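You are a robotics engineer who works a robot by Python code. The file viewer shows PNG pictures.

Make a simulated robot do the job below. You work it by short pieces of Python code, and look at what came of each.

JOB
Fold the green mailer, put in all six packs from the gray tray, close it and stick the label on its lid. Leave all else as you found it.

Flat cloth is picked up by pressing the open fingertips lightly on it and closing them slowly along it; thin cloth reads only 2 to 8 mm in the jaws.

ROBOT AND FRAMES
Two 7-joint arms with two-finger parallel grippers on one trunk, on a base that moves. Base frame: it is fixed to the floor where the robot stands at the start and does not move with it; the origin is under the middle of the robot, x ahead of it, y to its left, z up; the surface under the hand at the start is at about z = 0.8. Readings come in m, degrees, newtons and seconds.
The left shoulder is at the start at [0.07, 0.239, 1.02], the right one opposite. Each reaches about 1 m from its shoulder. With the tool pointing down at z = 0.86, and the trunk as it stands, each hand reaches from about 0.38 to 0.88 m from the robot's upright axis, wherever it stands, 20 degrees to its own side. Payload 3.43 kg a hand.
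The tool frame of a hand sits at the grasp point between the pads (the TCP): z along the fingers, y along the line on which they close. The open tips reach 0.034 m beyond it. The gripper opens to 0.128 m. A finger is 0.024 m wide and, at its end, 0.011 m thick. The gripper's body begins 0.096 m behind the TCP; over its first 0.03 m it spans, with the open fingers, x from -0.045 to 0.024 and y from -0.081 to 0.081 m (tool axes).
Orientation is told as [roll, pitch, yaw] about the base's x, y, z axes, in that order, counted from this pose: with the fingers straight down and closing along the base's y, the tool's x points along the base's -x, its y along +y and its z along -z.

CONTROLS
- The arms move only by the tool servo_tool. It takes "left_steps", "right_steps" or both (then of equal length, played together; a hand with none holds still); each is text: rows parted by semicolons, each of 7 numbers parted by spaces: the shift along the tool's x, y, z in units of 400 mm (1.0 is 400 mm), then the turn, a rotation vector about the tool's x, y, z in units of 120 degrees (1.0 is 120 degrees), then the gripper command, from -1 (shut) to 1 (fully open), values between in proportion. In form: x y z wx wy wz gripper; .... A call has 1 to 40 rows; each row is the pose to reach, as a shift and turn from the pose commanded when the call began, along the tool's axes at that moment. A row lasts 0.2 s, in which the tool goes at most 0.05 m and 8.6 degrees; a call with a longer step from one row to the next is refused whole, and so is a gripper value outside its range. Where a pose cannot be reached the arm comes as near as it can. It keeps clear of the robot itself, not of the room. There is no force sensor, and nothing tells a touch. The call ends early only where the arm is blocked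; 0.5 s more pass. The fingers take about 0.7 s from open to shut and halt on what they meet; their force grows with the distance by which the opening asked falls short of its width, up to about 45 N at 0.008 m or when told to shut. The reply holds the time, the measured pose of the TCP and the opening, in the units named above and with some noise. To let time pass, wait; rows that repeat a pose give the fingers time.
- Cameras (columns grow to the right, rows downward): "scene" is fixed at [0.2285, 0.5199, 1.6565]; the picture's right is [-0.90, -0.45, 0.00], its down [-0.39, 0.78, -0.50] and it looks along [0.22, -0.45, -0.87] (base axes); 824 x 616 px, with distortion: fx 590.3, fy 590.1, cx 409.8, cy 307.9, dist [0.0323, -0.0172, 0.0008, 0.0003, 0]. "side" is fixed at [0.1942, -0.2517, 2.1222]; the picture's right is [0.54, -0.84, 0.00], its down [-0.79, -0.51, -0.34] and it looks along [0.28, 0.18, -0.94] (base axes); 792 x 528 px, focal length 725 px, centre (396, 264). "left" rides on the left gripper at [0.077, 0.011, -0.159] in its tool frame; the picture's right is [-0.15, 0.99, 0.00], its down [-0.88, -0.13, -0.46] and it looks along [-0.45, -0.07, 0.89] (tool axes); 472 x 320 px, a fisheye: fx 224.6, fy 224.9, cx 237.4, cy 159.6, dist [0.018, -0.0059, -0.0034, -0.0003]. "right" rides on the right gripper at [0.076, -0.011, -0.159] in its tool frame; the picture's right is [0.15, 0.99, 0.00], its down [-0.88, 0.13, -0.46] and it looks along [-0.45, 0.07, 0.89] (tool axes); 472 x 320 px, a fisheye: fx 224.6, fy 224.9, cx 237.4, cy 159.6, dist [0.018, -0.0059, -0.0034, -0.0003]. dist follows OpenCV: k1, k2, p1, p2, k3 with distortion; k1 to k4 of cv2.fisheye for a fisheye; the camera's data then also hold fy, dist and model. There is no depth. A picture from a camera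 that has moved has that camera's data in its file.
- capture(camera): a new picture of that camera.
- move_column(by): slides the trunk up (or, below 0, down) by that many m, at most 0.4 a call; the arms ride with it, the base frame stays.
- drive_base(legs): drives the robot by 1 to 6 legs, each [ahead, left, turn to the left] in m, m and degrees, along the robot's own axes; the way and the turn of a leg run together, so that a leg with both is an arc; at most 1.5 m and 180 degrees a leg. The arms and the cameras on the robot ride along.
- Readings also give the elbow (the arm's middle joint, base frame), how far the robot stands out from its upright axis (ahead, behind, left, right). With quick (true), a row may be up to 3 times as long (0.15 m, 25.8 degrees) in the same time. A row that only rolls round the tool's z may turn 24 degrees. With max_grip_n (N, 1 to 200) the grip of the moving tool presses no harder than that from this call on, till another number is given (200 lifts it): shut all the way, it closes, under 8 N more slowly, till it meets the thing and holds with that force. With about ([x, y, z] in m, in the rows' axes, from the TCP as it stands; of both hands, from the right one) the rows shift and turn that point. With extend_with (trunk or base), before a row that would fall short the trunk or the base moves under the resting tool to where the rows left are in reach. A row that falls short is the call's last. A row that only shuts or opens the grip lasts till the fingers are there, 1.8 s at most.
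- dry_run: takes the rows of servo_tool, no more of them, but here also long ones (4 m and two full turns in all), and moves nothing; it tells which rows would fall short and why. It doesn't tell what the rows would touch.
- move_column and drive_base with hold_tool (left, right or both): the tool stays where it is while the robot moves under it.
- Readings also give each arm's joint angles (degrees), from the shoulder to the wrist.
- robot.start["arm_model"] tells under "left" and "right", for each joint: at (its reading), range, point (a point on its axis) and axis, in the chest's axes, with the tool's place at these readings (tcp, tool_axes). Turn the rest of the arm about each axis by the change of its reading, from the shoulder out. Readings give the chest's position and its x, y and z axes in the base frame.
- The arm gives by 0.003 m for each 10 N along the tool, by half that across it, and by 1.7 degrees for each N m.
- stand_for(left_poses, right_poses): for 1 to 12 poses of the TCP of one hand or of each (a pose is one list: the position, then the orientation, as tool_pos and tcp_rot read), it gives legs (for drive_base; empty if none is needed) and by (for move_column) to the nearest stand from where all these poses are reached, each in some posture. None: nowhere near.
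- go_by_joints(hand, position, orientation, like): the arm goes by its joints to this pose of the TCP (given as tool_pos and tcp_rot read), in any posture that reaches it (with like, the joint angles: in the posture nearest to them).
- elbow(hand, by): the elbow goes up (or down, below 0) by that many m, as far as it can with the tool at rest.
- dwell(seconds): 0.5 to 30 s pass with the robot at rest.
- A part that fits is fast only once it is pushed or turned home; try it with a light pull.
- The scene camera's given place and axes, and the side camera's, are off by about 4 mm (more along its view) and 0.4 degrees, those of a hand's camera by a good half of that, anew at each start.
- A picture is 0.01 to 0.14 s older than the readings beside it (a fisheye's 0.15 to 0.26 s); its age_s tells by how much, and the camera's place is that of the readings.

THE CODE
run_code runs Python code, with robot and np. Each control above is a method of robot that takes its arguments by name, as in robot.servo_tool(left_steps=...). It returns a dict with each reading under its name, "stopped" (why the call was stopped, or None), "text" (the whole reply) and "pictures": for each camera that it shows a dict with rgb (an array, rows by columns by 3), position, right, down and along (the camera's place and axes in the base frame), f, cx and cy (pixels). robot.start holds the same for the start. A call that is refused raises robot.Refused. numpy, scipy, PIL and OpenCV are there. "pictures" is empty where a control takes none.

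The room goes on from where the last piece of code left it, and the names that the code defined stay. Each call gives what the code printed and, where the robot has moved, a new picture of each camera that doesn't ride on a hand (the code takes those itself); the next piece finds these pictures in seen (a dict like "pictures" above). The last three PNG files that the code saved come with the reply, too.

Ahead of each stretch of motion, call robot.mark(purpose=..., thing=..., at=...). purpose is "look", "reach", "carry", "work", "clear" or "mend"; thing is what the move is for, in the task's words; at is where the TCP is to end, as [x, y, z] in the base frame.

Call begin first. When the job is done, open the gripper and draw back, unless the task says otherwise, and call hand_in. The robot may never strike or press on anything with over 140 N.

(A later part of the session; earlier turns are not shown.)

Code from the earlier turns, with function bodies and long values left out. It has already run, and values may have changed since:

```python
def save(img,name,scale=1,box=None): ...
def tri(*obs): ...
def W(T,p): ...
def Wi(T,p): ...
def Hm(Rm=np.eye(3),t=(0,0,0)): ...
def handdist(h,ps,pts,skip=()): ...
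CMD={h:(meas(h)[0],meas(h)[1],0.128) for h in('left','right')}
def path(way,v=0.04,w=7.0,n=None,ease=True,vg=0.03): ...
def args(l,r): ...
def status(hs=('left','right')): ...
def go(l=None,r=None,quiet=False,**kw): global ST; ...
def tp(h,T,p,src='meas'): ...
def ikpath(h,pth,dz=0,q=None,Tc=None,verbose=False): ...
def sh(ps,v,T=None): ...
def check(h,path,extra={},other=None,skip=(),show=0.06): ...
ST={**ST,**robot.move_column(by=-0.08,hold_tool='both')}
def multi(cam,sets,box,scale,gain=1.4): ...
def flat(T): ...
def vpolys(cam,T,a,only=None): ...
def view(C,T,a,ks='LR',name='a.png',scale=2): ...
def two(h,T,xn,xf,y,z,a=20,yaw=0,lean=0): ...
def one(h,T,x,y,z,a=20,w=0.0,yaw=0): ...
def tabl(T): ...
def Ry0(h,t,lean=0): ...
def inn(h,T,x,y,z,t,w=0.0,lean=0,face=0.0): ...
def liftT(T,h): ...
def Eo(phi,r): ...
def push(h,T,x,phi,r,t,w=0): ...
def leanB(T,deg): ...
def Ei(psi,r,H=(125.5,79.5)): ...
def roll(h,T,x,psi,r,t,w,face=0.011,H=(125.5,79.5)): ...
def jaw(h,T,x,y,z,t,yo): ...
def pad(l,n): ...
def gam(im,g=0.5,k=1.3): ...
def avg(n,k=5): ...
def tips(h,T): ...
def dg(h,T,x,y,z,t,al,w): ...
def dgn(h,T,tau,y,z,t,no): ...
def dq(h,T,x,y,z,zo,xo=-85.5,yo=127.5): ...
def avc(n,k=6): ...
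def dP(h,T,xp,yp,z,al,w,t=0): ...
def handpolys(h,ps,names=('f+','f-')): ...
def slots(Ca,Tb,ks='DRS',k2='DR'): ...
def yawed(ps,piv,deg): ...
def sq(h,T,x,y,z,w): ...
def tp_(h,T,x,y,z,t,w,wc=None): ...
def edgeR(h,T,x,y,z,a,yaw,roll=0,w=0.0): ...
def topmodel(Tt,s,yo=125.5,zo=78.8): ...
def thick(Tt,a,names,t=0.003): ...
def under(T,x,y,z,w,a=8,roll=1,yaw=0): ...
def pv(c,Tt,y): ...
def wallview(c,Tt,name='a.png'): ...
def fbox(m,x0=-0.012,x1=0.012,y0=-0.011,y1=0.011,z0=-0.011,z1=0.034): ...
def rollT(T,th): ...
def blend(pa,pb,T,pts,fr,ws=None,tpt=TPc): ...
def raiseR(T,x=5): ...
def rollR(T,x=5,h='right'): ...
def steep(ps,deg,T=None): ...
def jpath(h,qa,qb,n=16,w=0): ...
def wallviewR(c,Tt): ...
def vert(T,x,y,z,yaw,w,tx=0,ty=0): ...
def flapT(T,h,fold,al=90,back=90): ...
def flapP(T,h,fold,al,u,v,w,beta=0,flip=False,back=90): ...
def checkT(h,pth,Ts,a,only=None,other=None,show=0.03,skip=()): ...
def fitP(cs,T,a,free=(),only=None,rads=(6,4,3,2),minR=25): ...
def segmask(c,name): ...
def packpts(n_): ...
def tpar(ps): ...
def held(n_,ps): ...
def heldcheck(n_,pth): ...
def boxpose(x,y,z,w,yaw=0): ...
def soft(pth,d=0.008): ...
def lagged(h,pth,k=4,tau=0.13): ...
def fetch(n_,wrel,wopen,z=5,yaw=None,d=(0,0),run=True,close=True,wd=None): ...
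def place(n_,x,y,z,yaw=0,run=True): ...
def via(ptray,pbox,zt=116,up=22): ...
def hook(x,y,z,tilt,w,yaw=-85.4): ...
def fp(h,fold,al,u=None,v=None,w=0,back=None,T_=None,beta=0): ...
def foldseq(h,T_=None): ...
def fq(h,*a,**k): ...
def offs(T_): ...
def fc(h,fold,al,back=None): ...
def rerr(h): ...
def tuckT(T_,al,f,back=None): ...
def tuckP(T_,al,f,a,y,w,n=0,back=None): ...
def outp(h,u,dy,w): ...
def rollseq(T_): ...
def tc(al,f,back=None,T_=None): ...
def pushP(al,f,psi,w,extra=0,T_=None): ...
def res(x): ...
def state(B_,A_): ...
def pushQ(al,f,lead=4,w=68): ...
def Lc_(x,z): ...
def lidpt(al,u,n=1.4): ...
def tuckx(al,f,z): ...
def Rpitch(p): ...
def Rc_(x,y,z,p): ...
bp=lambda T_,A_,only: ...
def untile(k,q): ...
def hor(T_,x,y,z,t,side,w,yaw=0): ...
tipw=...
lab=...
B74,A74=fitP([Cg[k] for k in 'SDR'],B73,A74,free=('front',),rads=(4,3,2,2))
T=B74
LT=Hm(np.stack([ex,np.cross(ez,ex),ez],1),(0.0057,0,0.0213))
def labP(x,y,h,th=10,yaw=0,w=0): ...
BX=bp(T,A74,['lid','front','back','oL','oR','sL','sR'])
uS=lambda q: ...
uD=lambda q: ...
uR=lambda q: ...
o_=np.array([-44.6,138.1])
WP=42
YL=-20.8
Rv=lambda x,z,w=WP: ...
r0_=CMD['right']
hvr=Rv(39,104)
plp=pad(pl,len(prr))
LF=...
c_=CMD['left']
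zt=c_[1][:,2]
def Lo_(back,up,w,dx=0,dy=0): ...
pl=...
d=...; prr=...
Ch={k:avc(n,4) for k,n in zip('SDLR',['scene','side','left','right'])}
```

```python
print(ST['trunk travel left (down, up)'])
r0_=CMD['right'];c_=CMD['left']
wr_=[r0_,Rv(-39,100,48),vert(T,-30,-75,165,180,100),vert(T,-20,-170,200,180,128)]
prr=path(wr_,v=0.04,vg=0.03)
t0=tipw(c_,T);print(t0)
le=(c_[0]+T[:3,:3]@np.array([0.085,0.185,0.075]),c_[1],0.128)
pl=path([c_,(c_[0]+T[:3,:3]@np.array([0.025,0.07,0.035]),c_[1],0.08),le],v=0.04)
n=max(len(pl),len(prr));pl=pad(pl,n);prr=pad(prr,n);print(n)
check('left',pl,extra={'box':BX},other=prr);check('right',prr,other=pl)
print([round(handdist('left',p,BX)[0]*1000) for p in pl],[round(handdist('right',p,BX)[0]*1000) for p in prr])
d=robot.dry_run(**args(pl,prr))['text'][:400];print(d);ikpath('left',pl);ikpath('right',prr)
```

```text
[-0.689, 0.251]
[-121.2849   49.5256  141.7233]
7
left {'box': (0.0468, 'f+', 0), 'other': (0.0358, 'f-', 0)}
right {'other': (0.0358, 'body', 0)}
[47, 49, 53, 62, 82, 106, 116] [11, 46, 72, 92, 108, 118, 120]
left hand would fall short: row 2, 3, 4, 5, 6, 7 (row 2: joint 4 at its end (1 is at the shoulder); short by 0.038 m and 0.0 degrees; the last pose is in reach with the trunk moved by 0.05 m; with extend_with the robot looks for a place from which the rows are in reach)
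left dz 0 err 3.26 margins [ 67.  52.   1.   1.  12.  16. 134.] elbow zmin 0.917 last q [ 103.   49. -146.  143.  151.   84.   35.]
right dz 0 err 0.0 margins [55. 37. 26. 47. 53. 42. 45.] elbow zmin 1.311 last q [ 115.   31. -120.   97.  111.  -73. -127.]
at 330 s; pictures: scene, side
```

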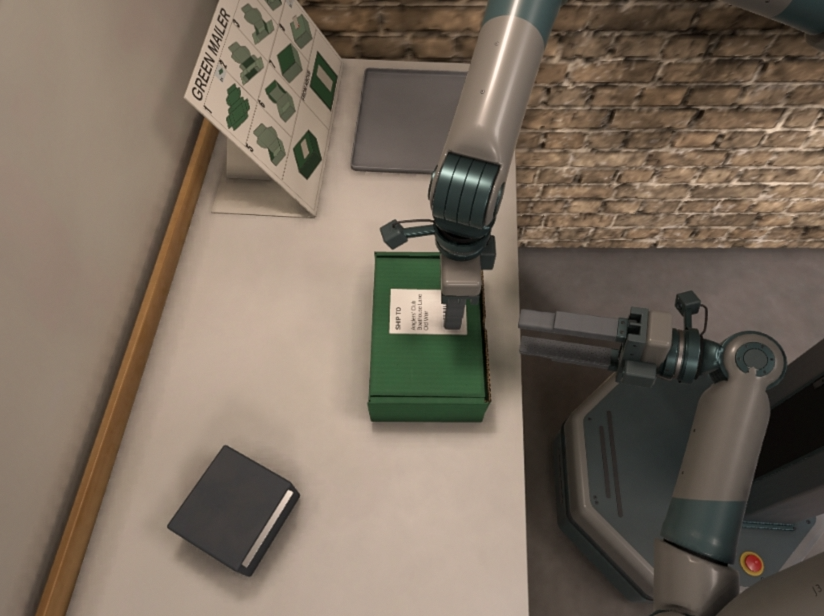

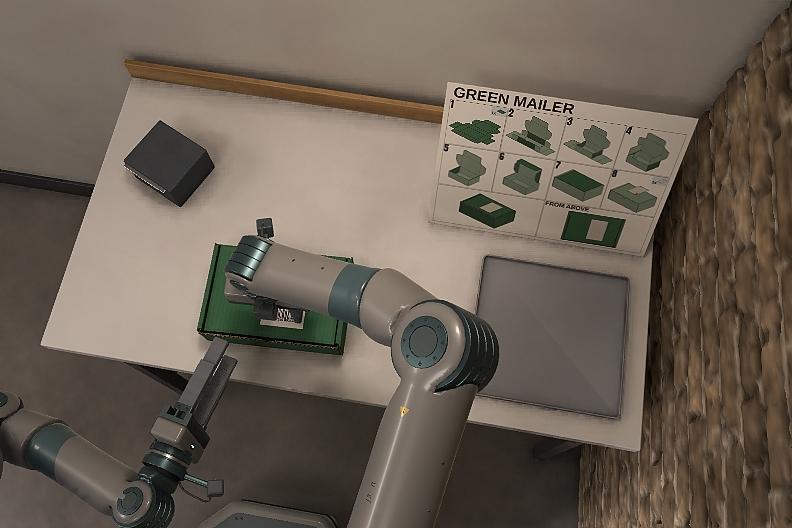

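```python
wr_=[r0_,Rv(-39,98,48),vert(T,-32,-85,135,180,100),vert(T,-25,-200,150,180,128)]
prr=path(wr_,v=0.042,vg=0.03)
pl=[(c_[0],c_[1],w_) for w_ in np.linspace(0.0666,0.110,len(prr)+1)[1:]]
r=check('right',prr,other=pl);check('left',pl,extra={'box':BX})
d=robot.dry_run(**args(pl,prr))['text'][:400];print(d)
if 'every row' in d:
    robot.mark(purpose='clear',thing='green mailer',at=[float(v) for v in prr[-1][0]+[0,0,0.1]])
    go(pl,prr)
    res=robot.move_column(by=0.1);ST={**ST,**res};print(res['stopped'])
    for h in ('left','right'): CMD[h]=(CMD[h][0]+[0,0,0.1],CMD[h][1],CMD[h][2])
    status()
    Cf={k:avc(n,6) for k,n in zip('SDLR',['scene','side','left','right'])}
    B75,A75=fitP(list(Cf.values()),B74,A74,free=('front','back'),rads=(4,3,2,2))
    save(Cf['S']['rgb'],'s.png',7,(350,240,550,430))
    save(Cf['D']['rgb'],'d.png',8,(185,230,385,380))
    save(np.vstack([gam(Cf['L']['rgb']),gam(Cf['R']['rgb'])]),'b.png',3)
```

```text
right {'other': (0.0426, 'body', 0)}
left {'box': (0.0451, 'f+', 3)}
every row is in reach
left pos [0.231  0.1205 0.9528] err mm(box) [1.2 0.6 2.9] rot err [-0.04  0.2   0.1 ] w 0.1104 q [ 40.  26. -90. 142. 140.  99. -16.] elb [-0.0556, 0.3961, 0.9033]
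right pos [ 0.4597 -0.0535  0.9879] err mm(box) [-0.   0.8  1.4] rot err [-0.1  -0.01 -0.29] w 0.1279 q [ 113.   34. -123.  100.  106.  -68. -126.] elb [0.3667, -0.3614, 1.3385]
t 332.8 chest [-0.1915, -0.1016, 1.2107]
None
left pos [0.2302 0.1209 1.0508] err mm(box) [0.6 1.2 0.9] rot err [0.08 0.29 0.09] w 0.1104 q [ 39.  26. -90. 143. 140.  99. -16.] elb [-0.0579, 0.3933, 1.001]
right pos [ 0.4603 -0.0537  1.0871] err mm(box) [0.5 0.4 0.6] rot err [-0.1  -0.01 -0.29] w 0.1279 q [ 114.   34. -124.  100.  107.  -68. -127.] elb [0.3675, -0.3581, 1.4435]
t 334.6 chest [-0.1898, -0.1006, 1.3097]
fitP [-0.1 -0.2 -0. ] {'front': 87.8, 'back': 89.5} [181, 189, 145, 193] 0.26 (array([151.8, -26.5,   2.2]), 3.5)
at 335 s; pictures: scene, side, s.png, d.png, b.png
```

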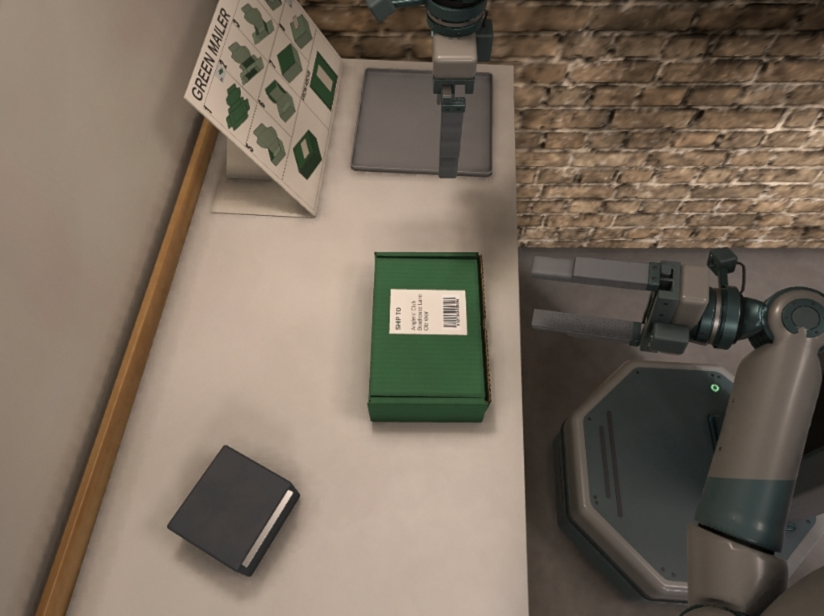

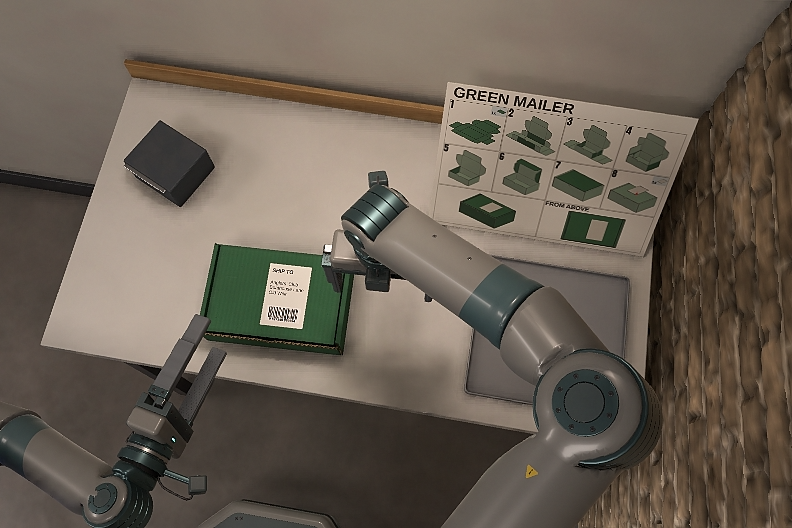

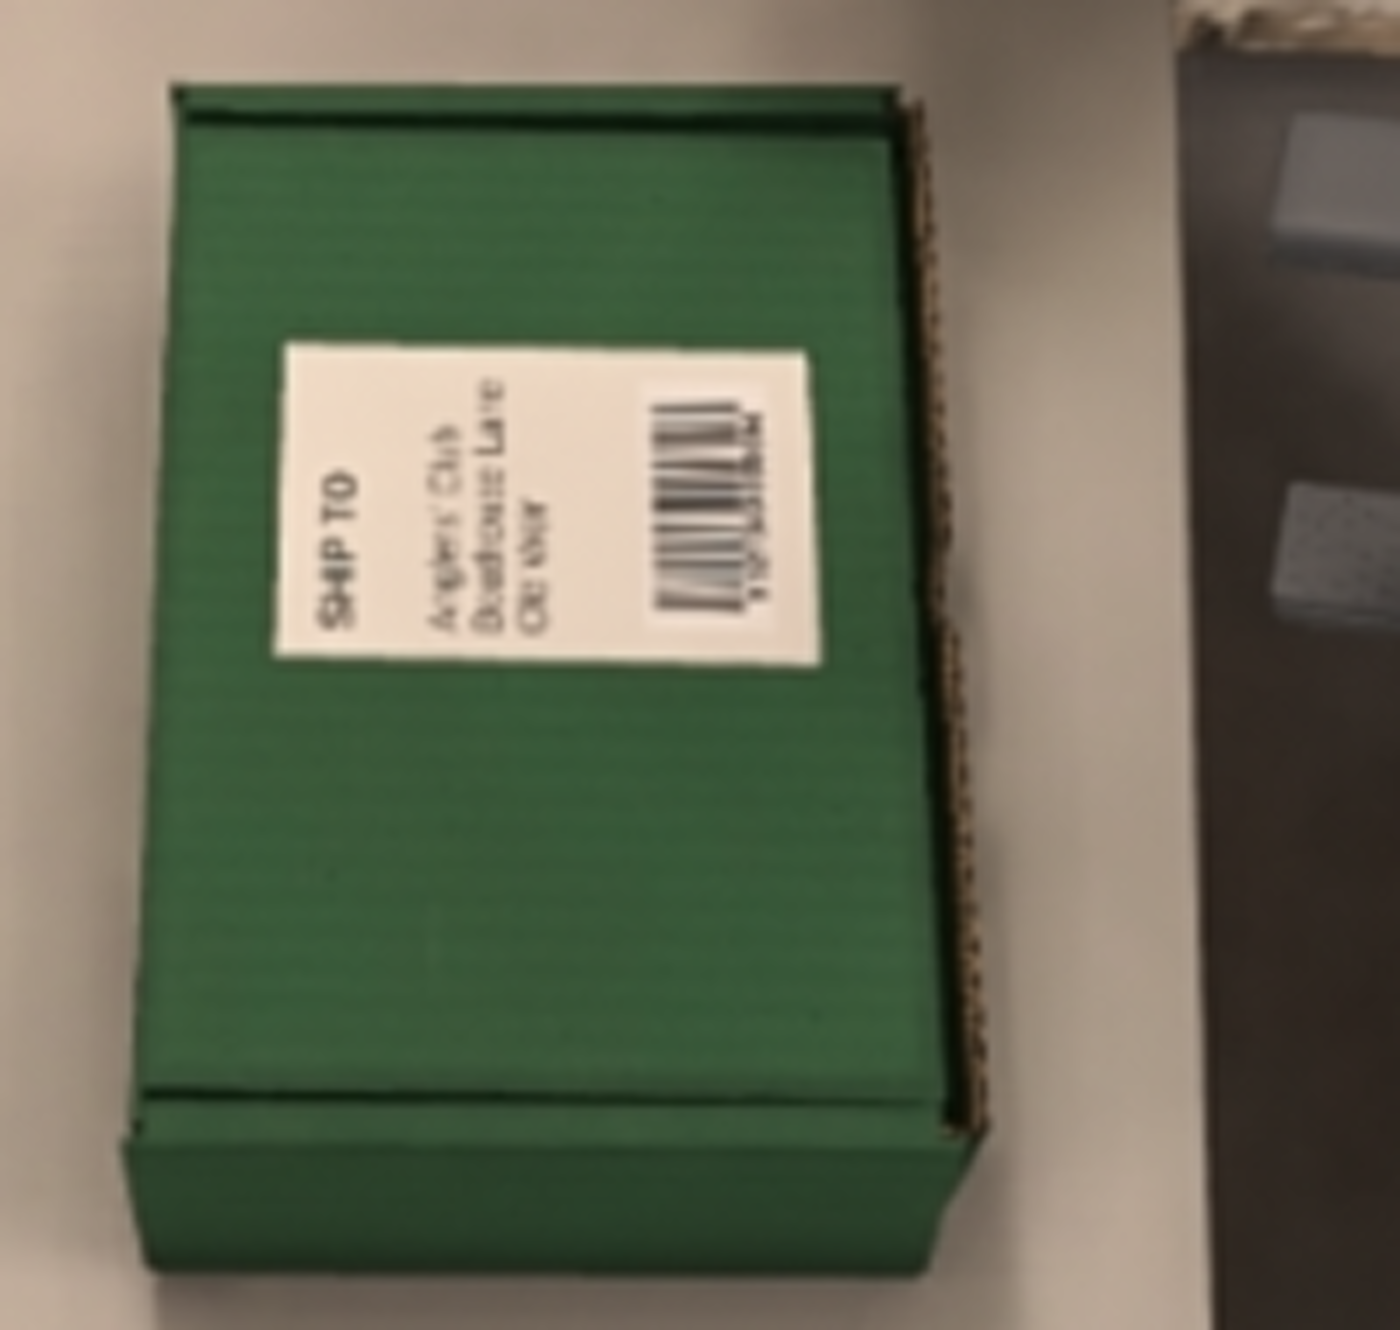

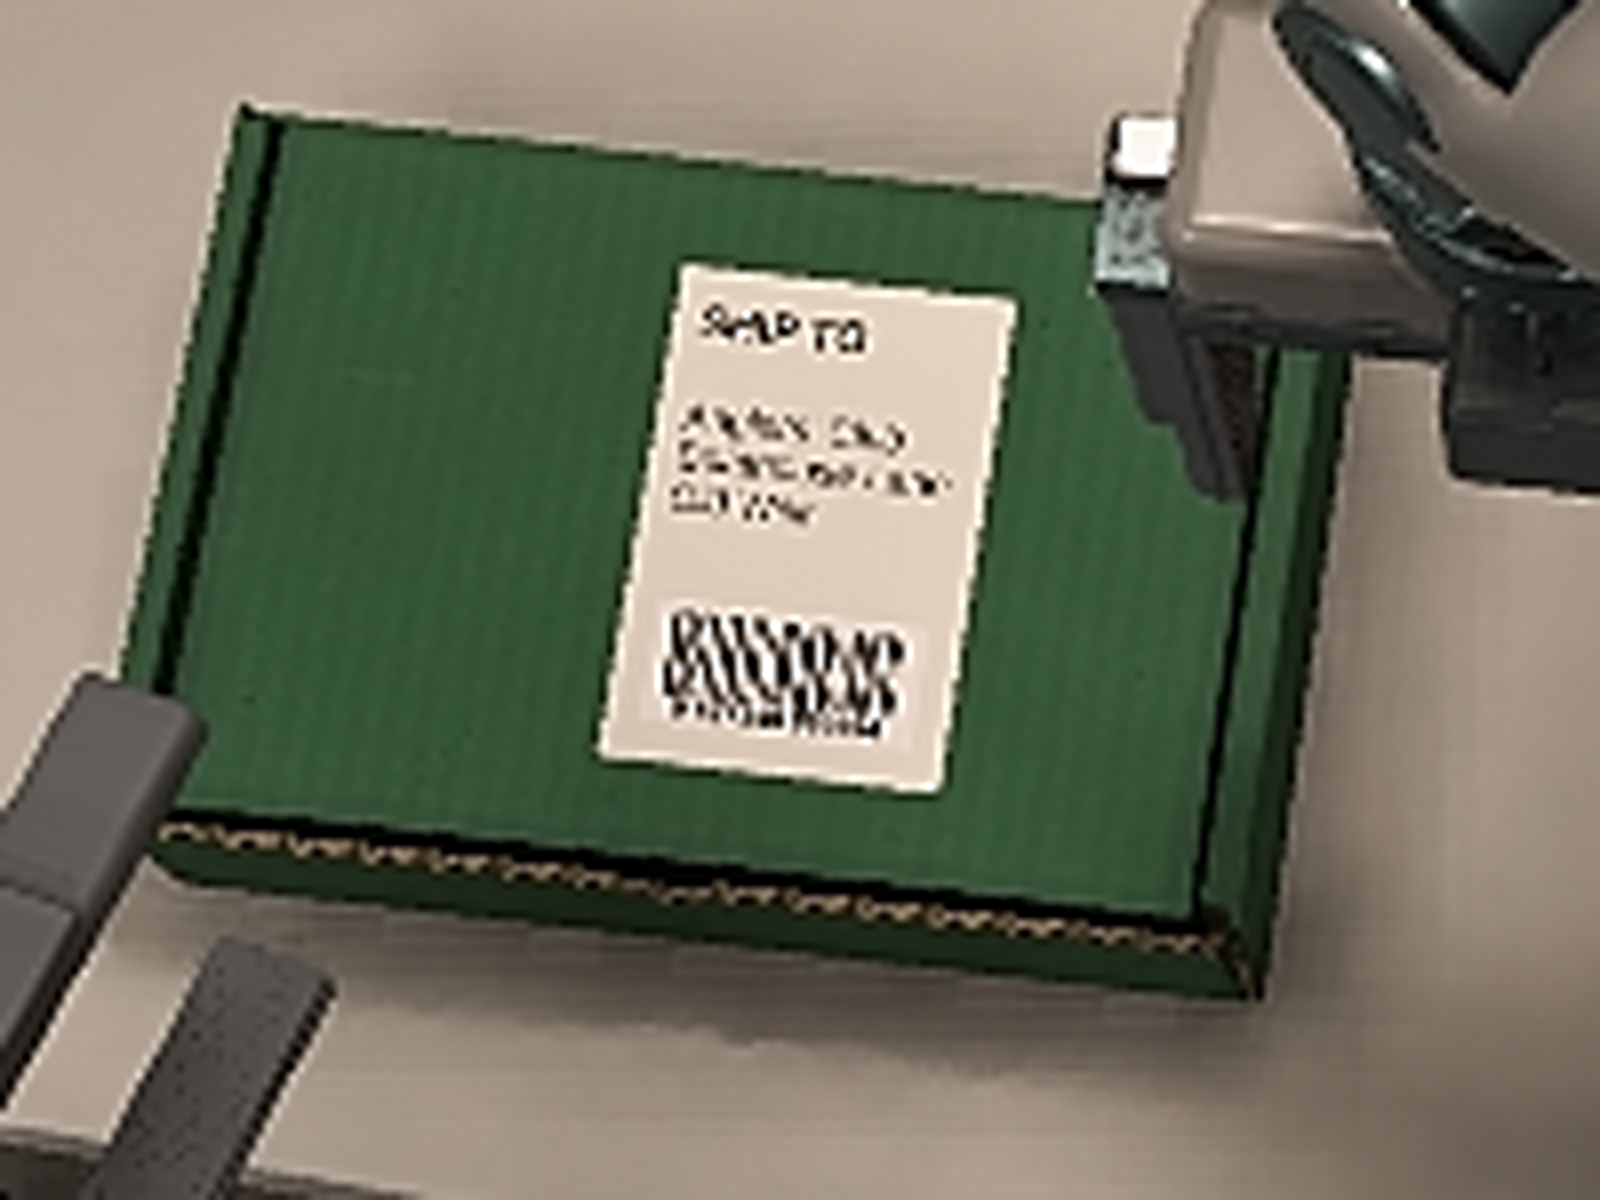

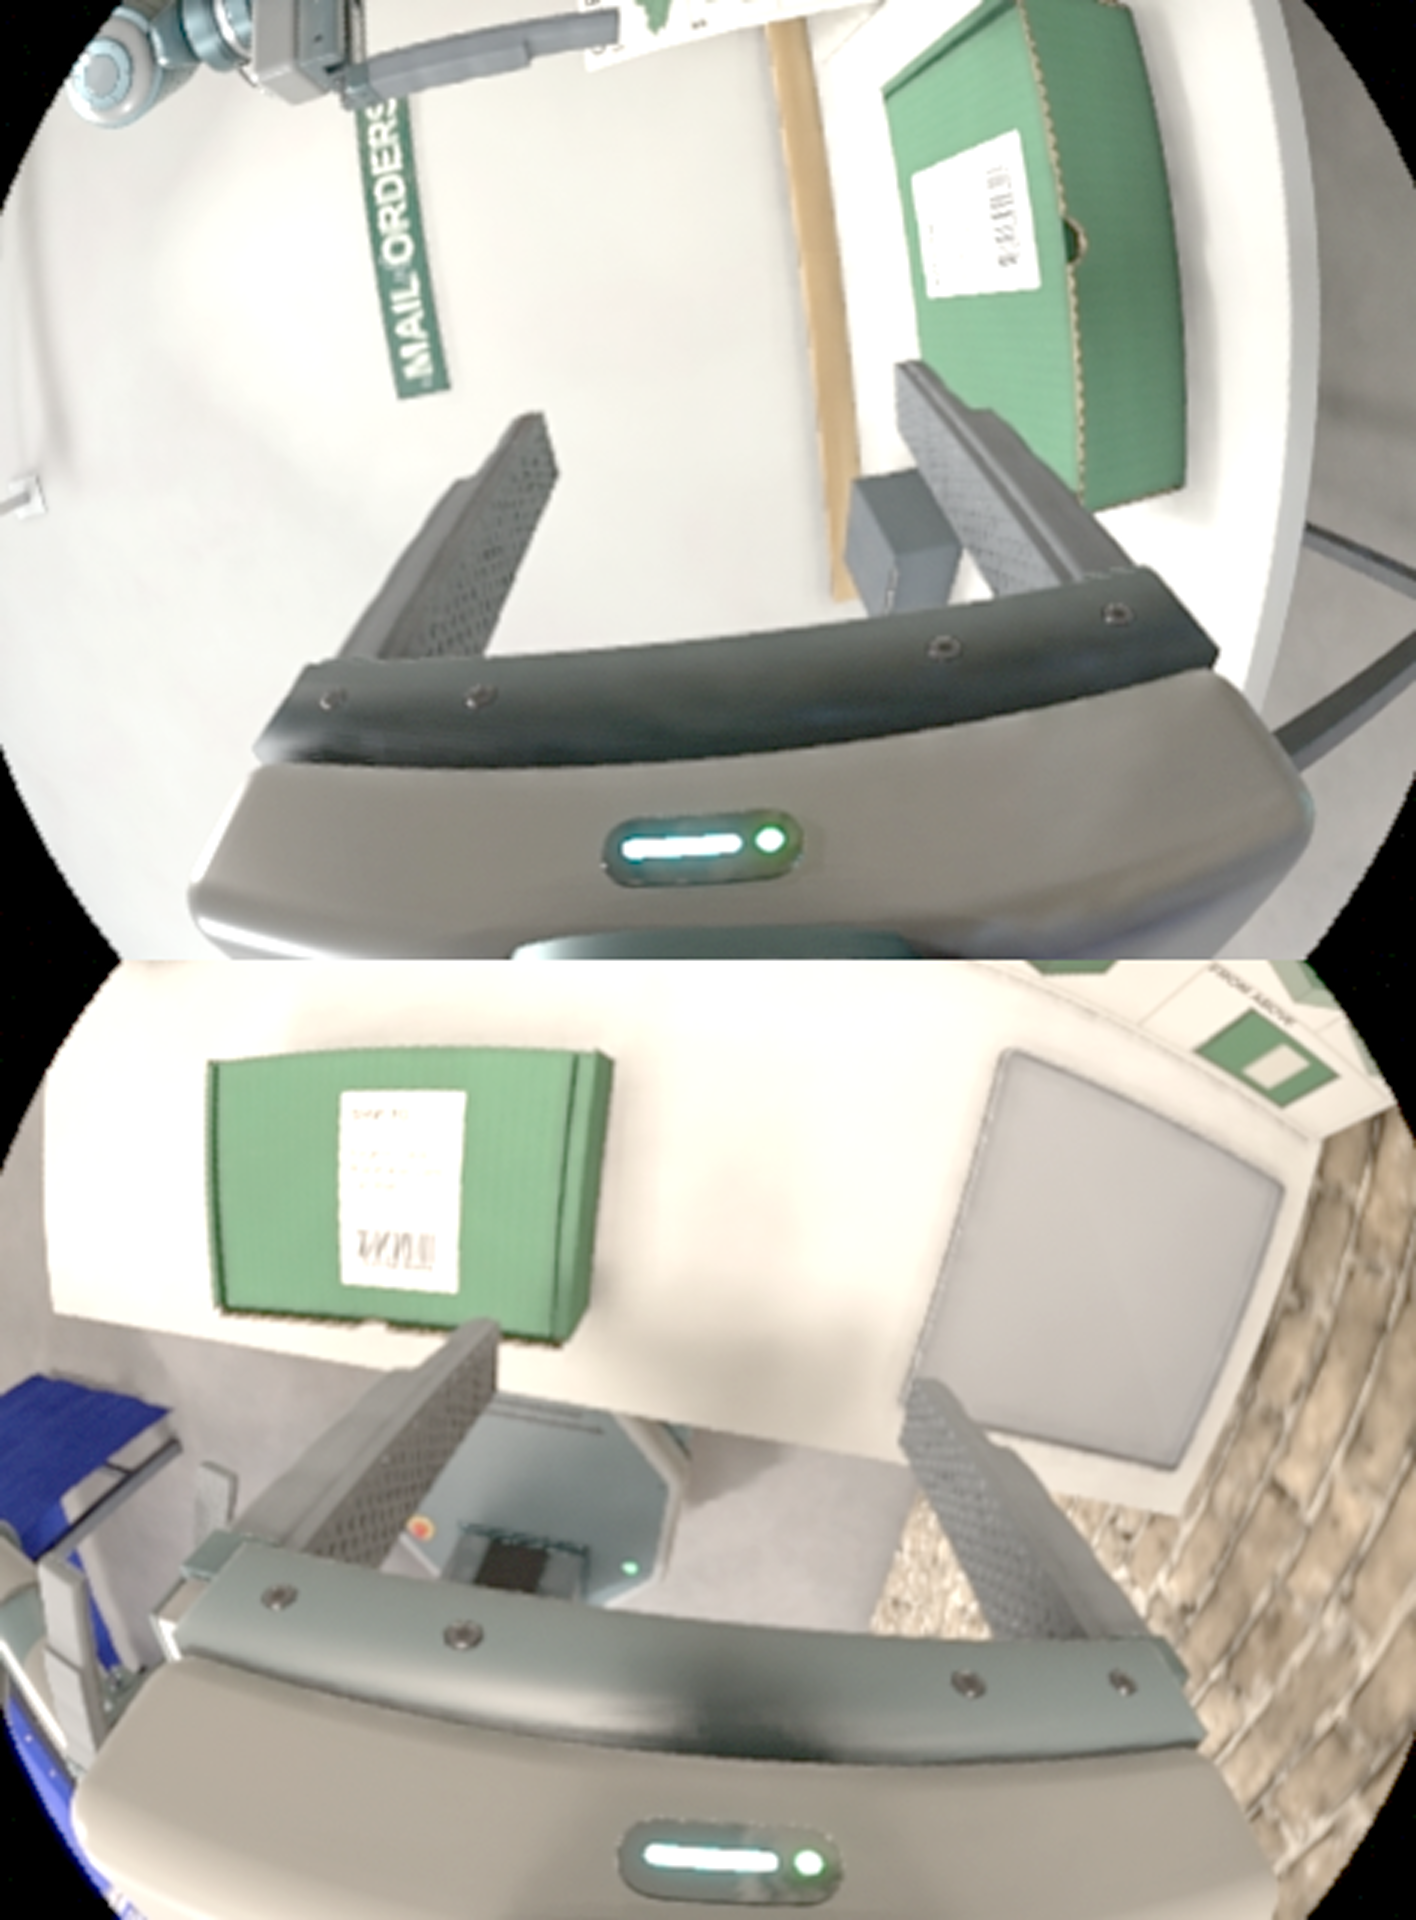

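```python
uS=lambda q:(np.array(q)+0.5)/7-0.5+(350,240);uD=lambda q:(np.array(q)+0.5)/8-0.5+(185,230)
P=[]
for nm,s_,d_ in [('nl',(822,666),(598,756)),('nr',(807,352),(941,794)),('fr',(285,342),(1018,299)),('fl',(273,657),(681,264))]:
    p,e=tri((Cf['S'],uS(s_)),(Cf['D'],uD(d_)));P.append(Wi(B75,p)*1000);print(nm,np.round(P[-1],1),e)
print('centre',np.round(np.mean(P,0),1))
s0=robot.start['pictures']['scene']['rgb']
save(np.hstack([s0,Cf['S']['rgb']]),'a.png')
```

```text
nl [-58.4  20.2  74.5] [0.0004, 0.0004]
nr [-58.4 -56.7  75.3] [0.0001, 0.0001]
fr [ 56.3 -56.8  78.7] [0.0002, 0.0002]
fl [56.8 20.5 77.8] [0.0002, 0.0002]
centre [ -0.9 -18.2  76.6]
at 335 s; pictures: a.png
```

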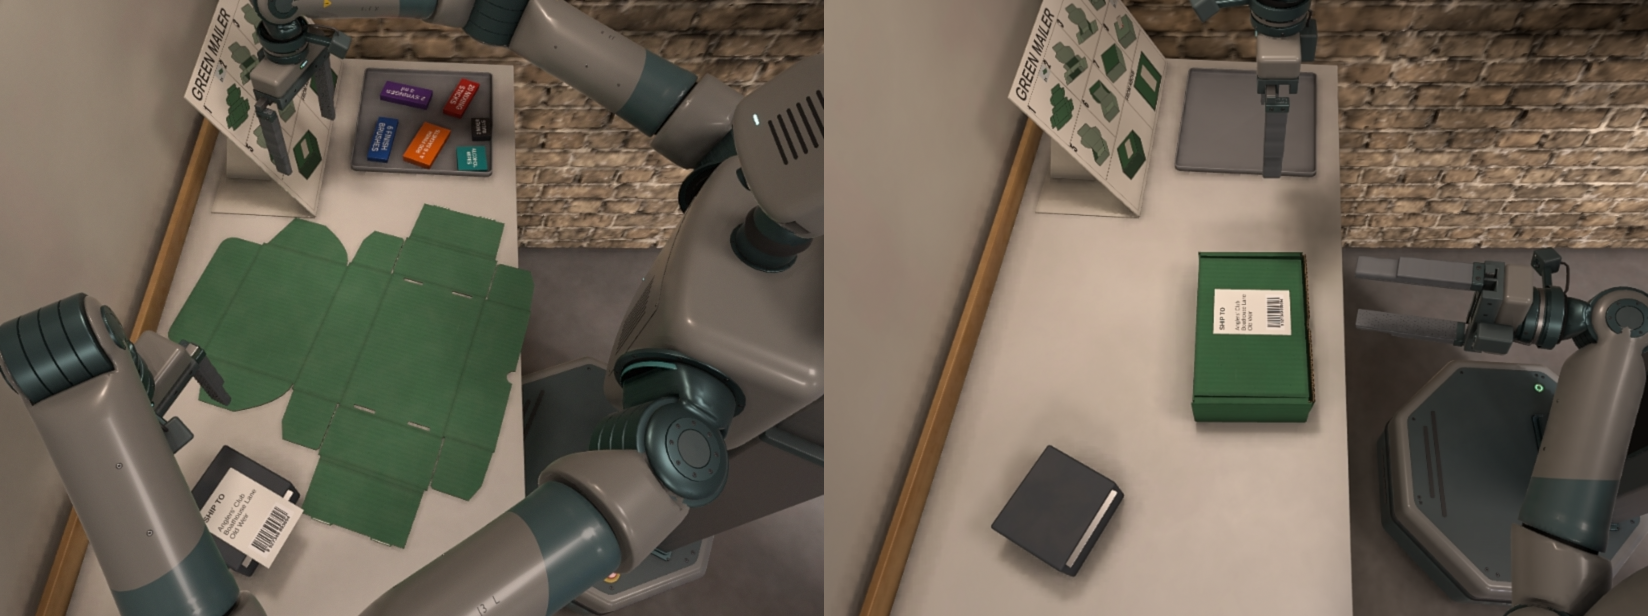

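Request:
hand_in()

```text
Handed in.
```

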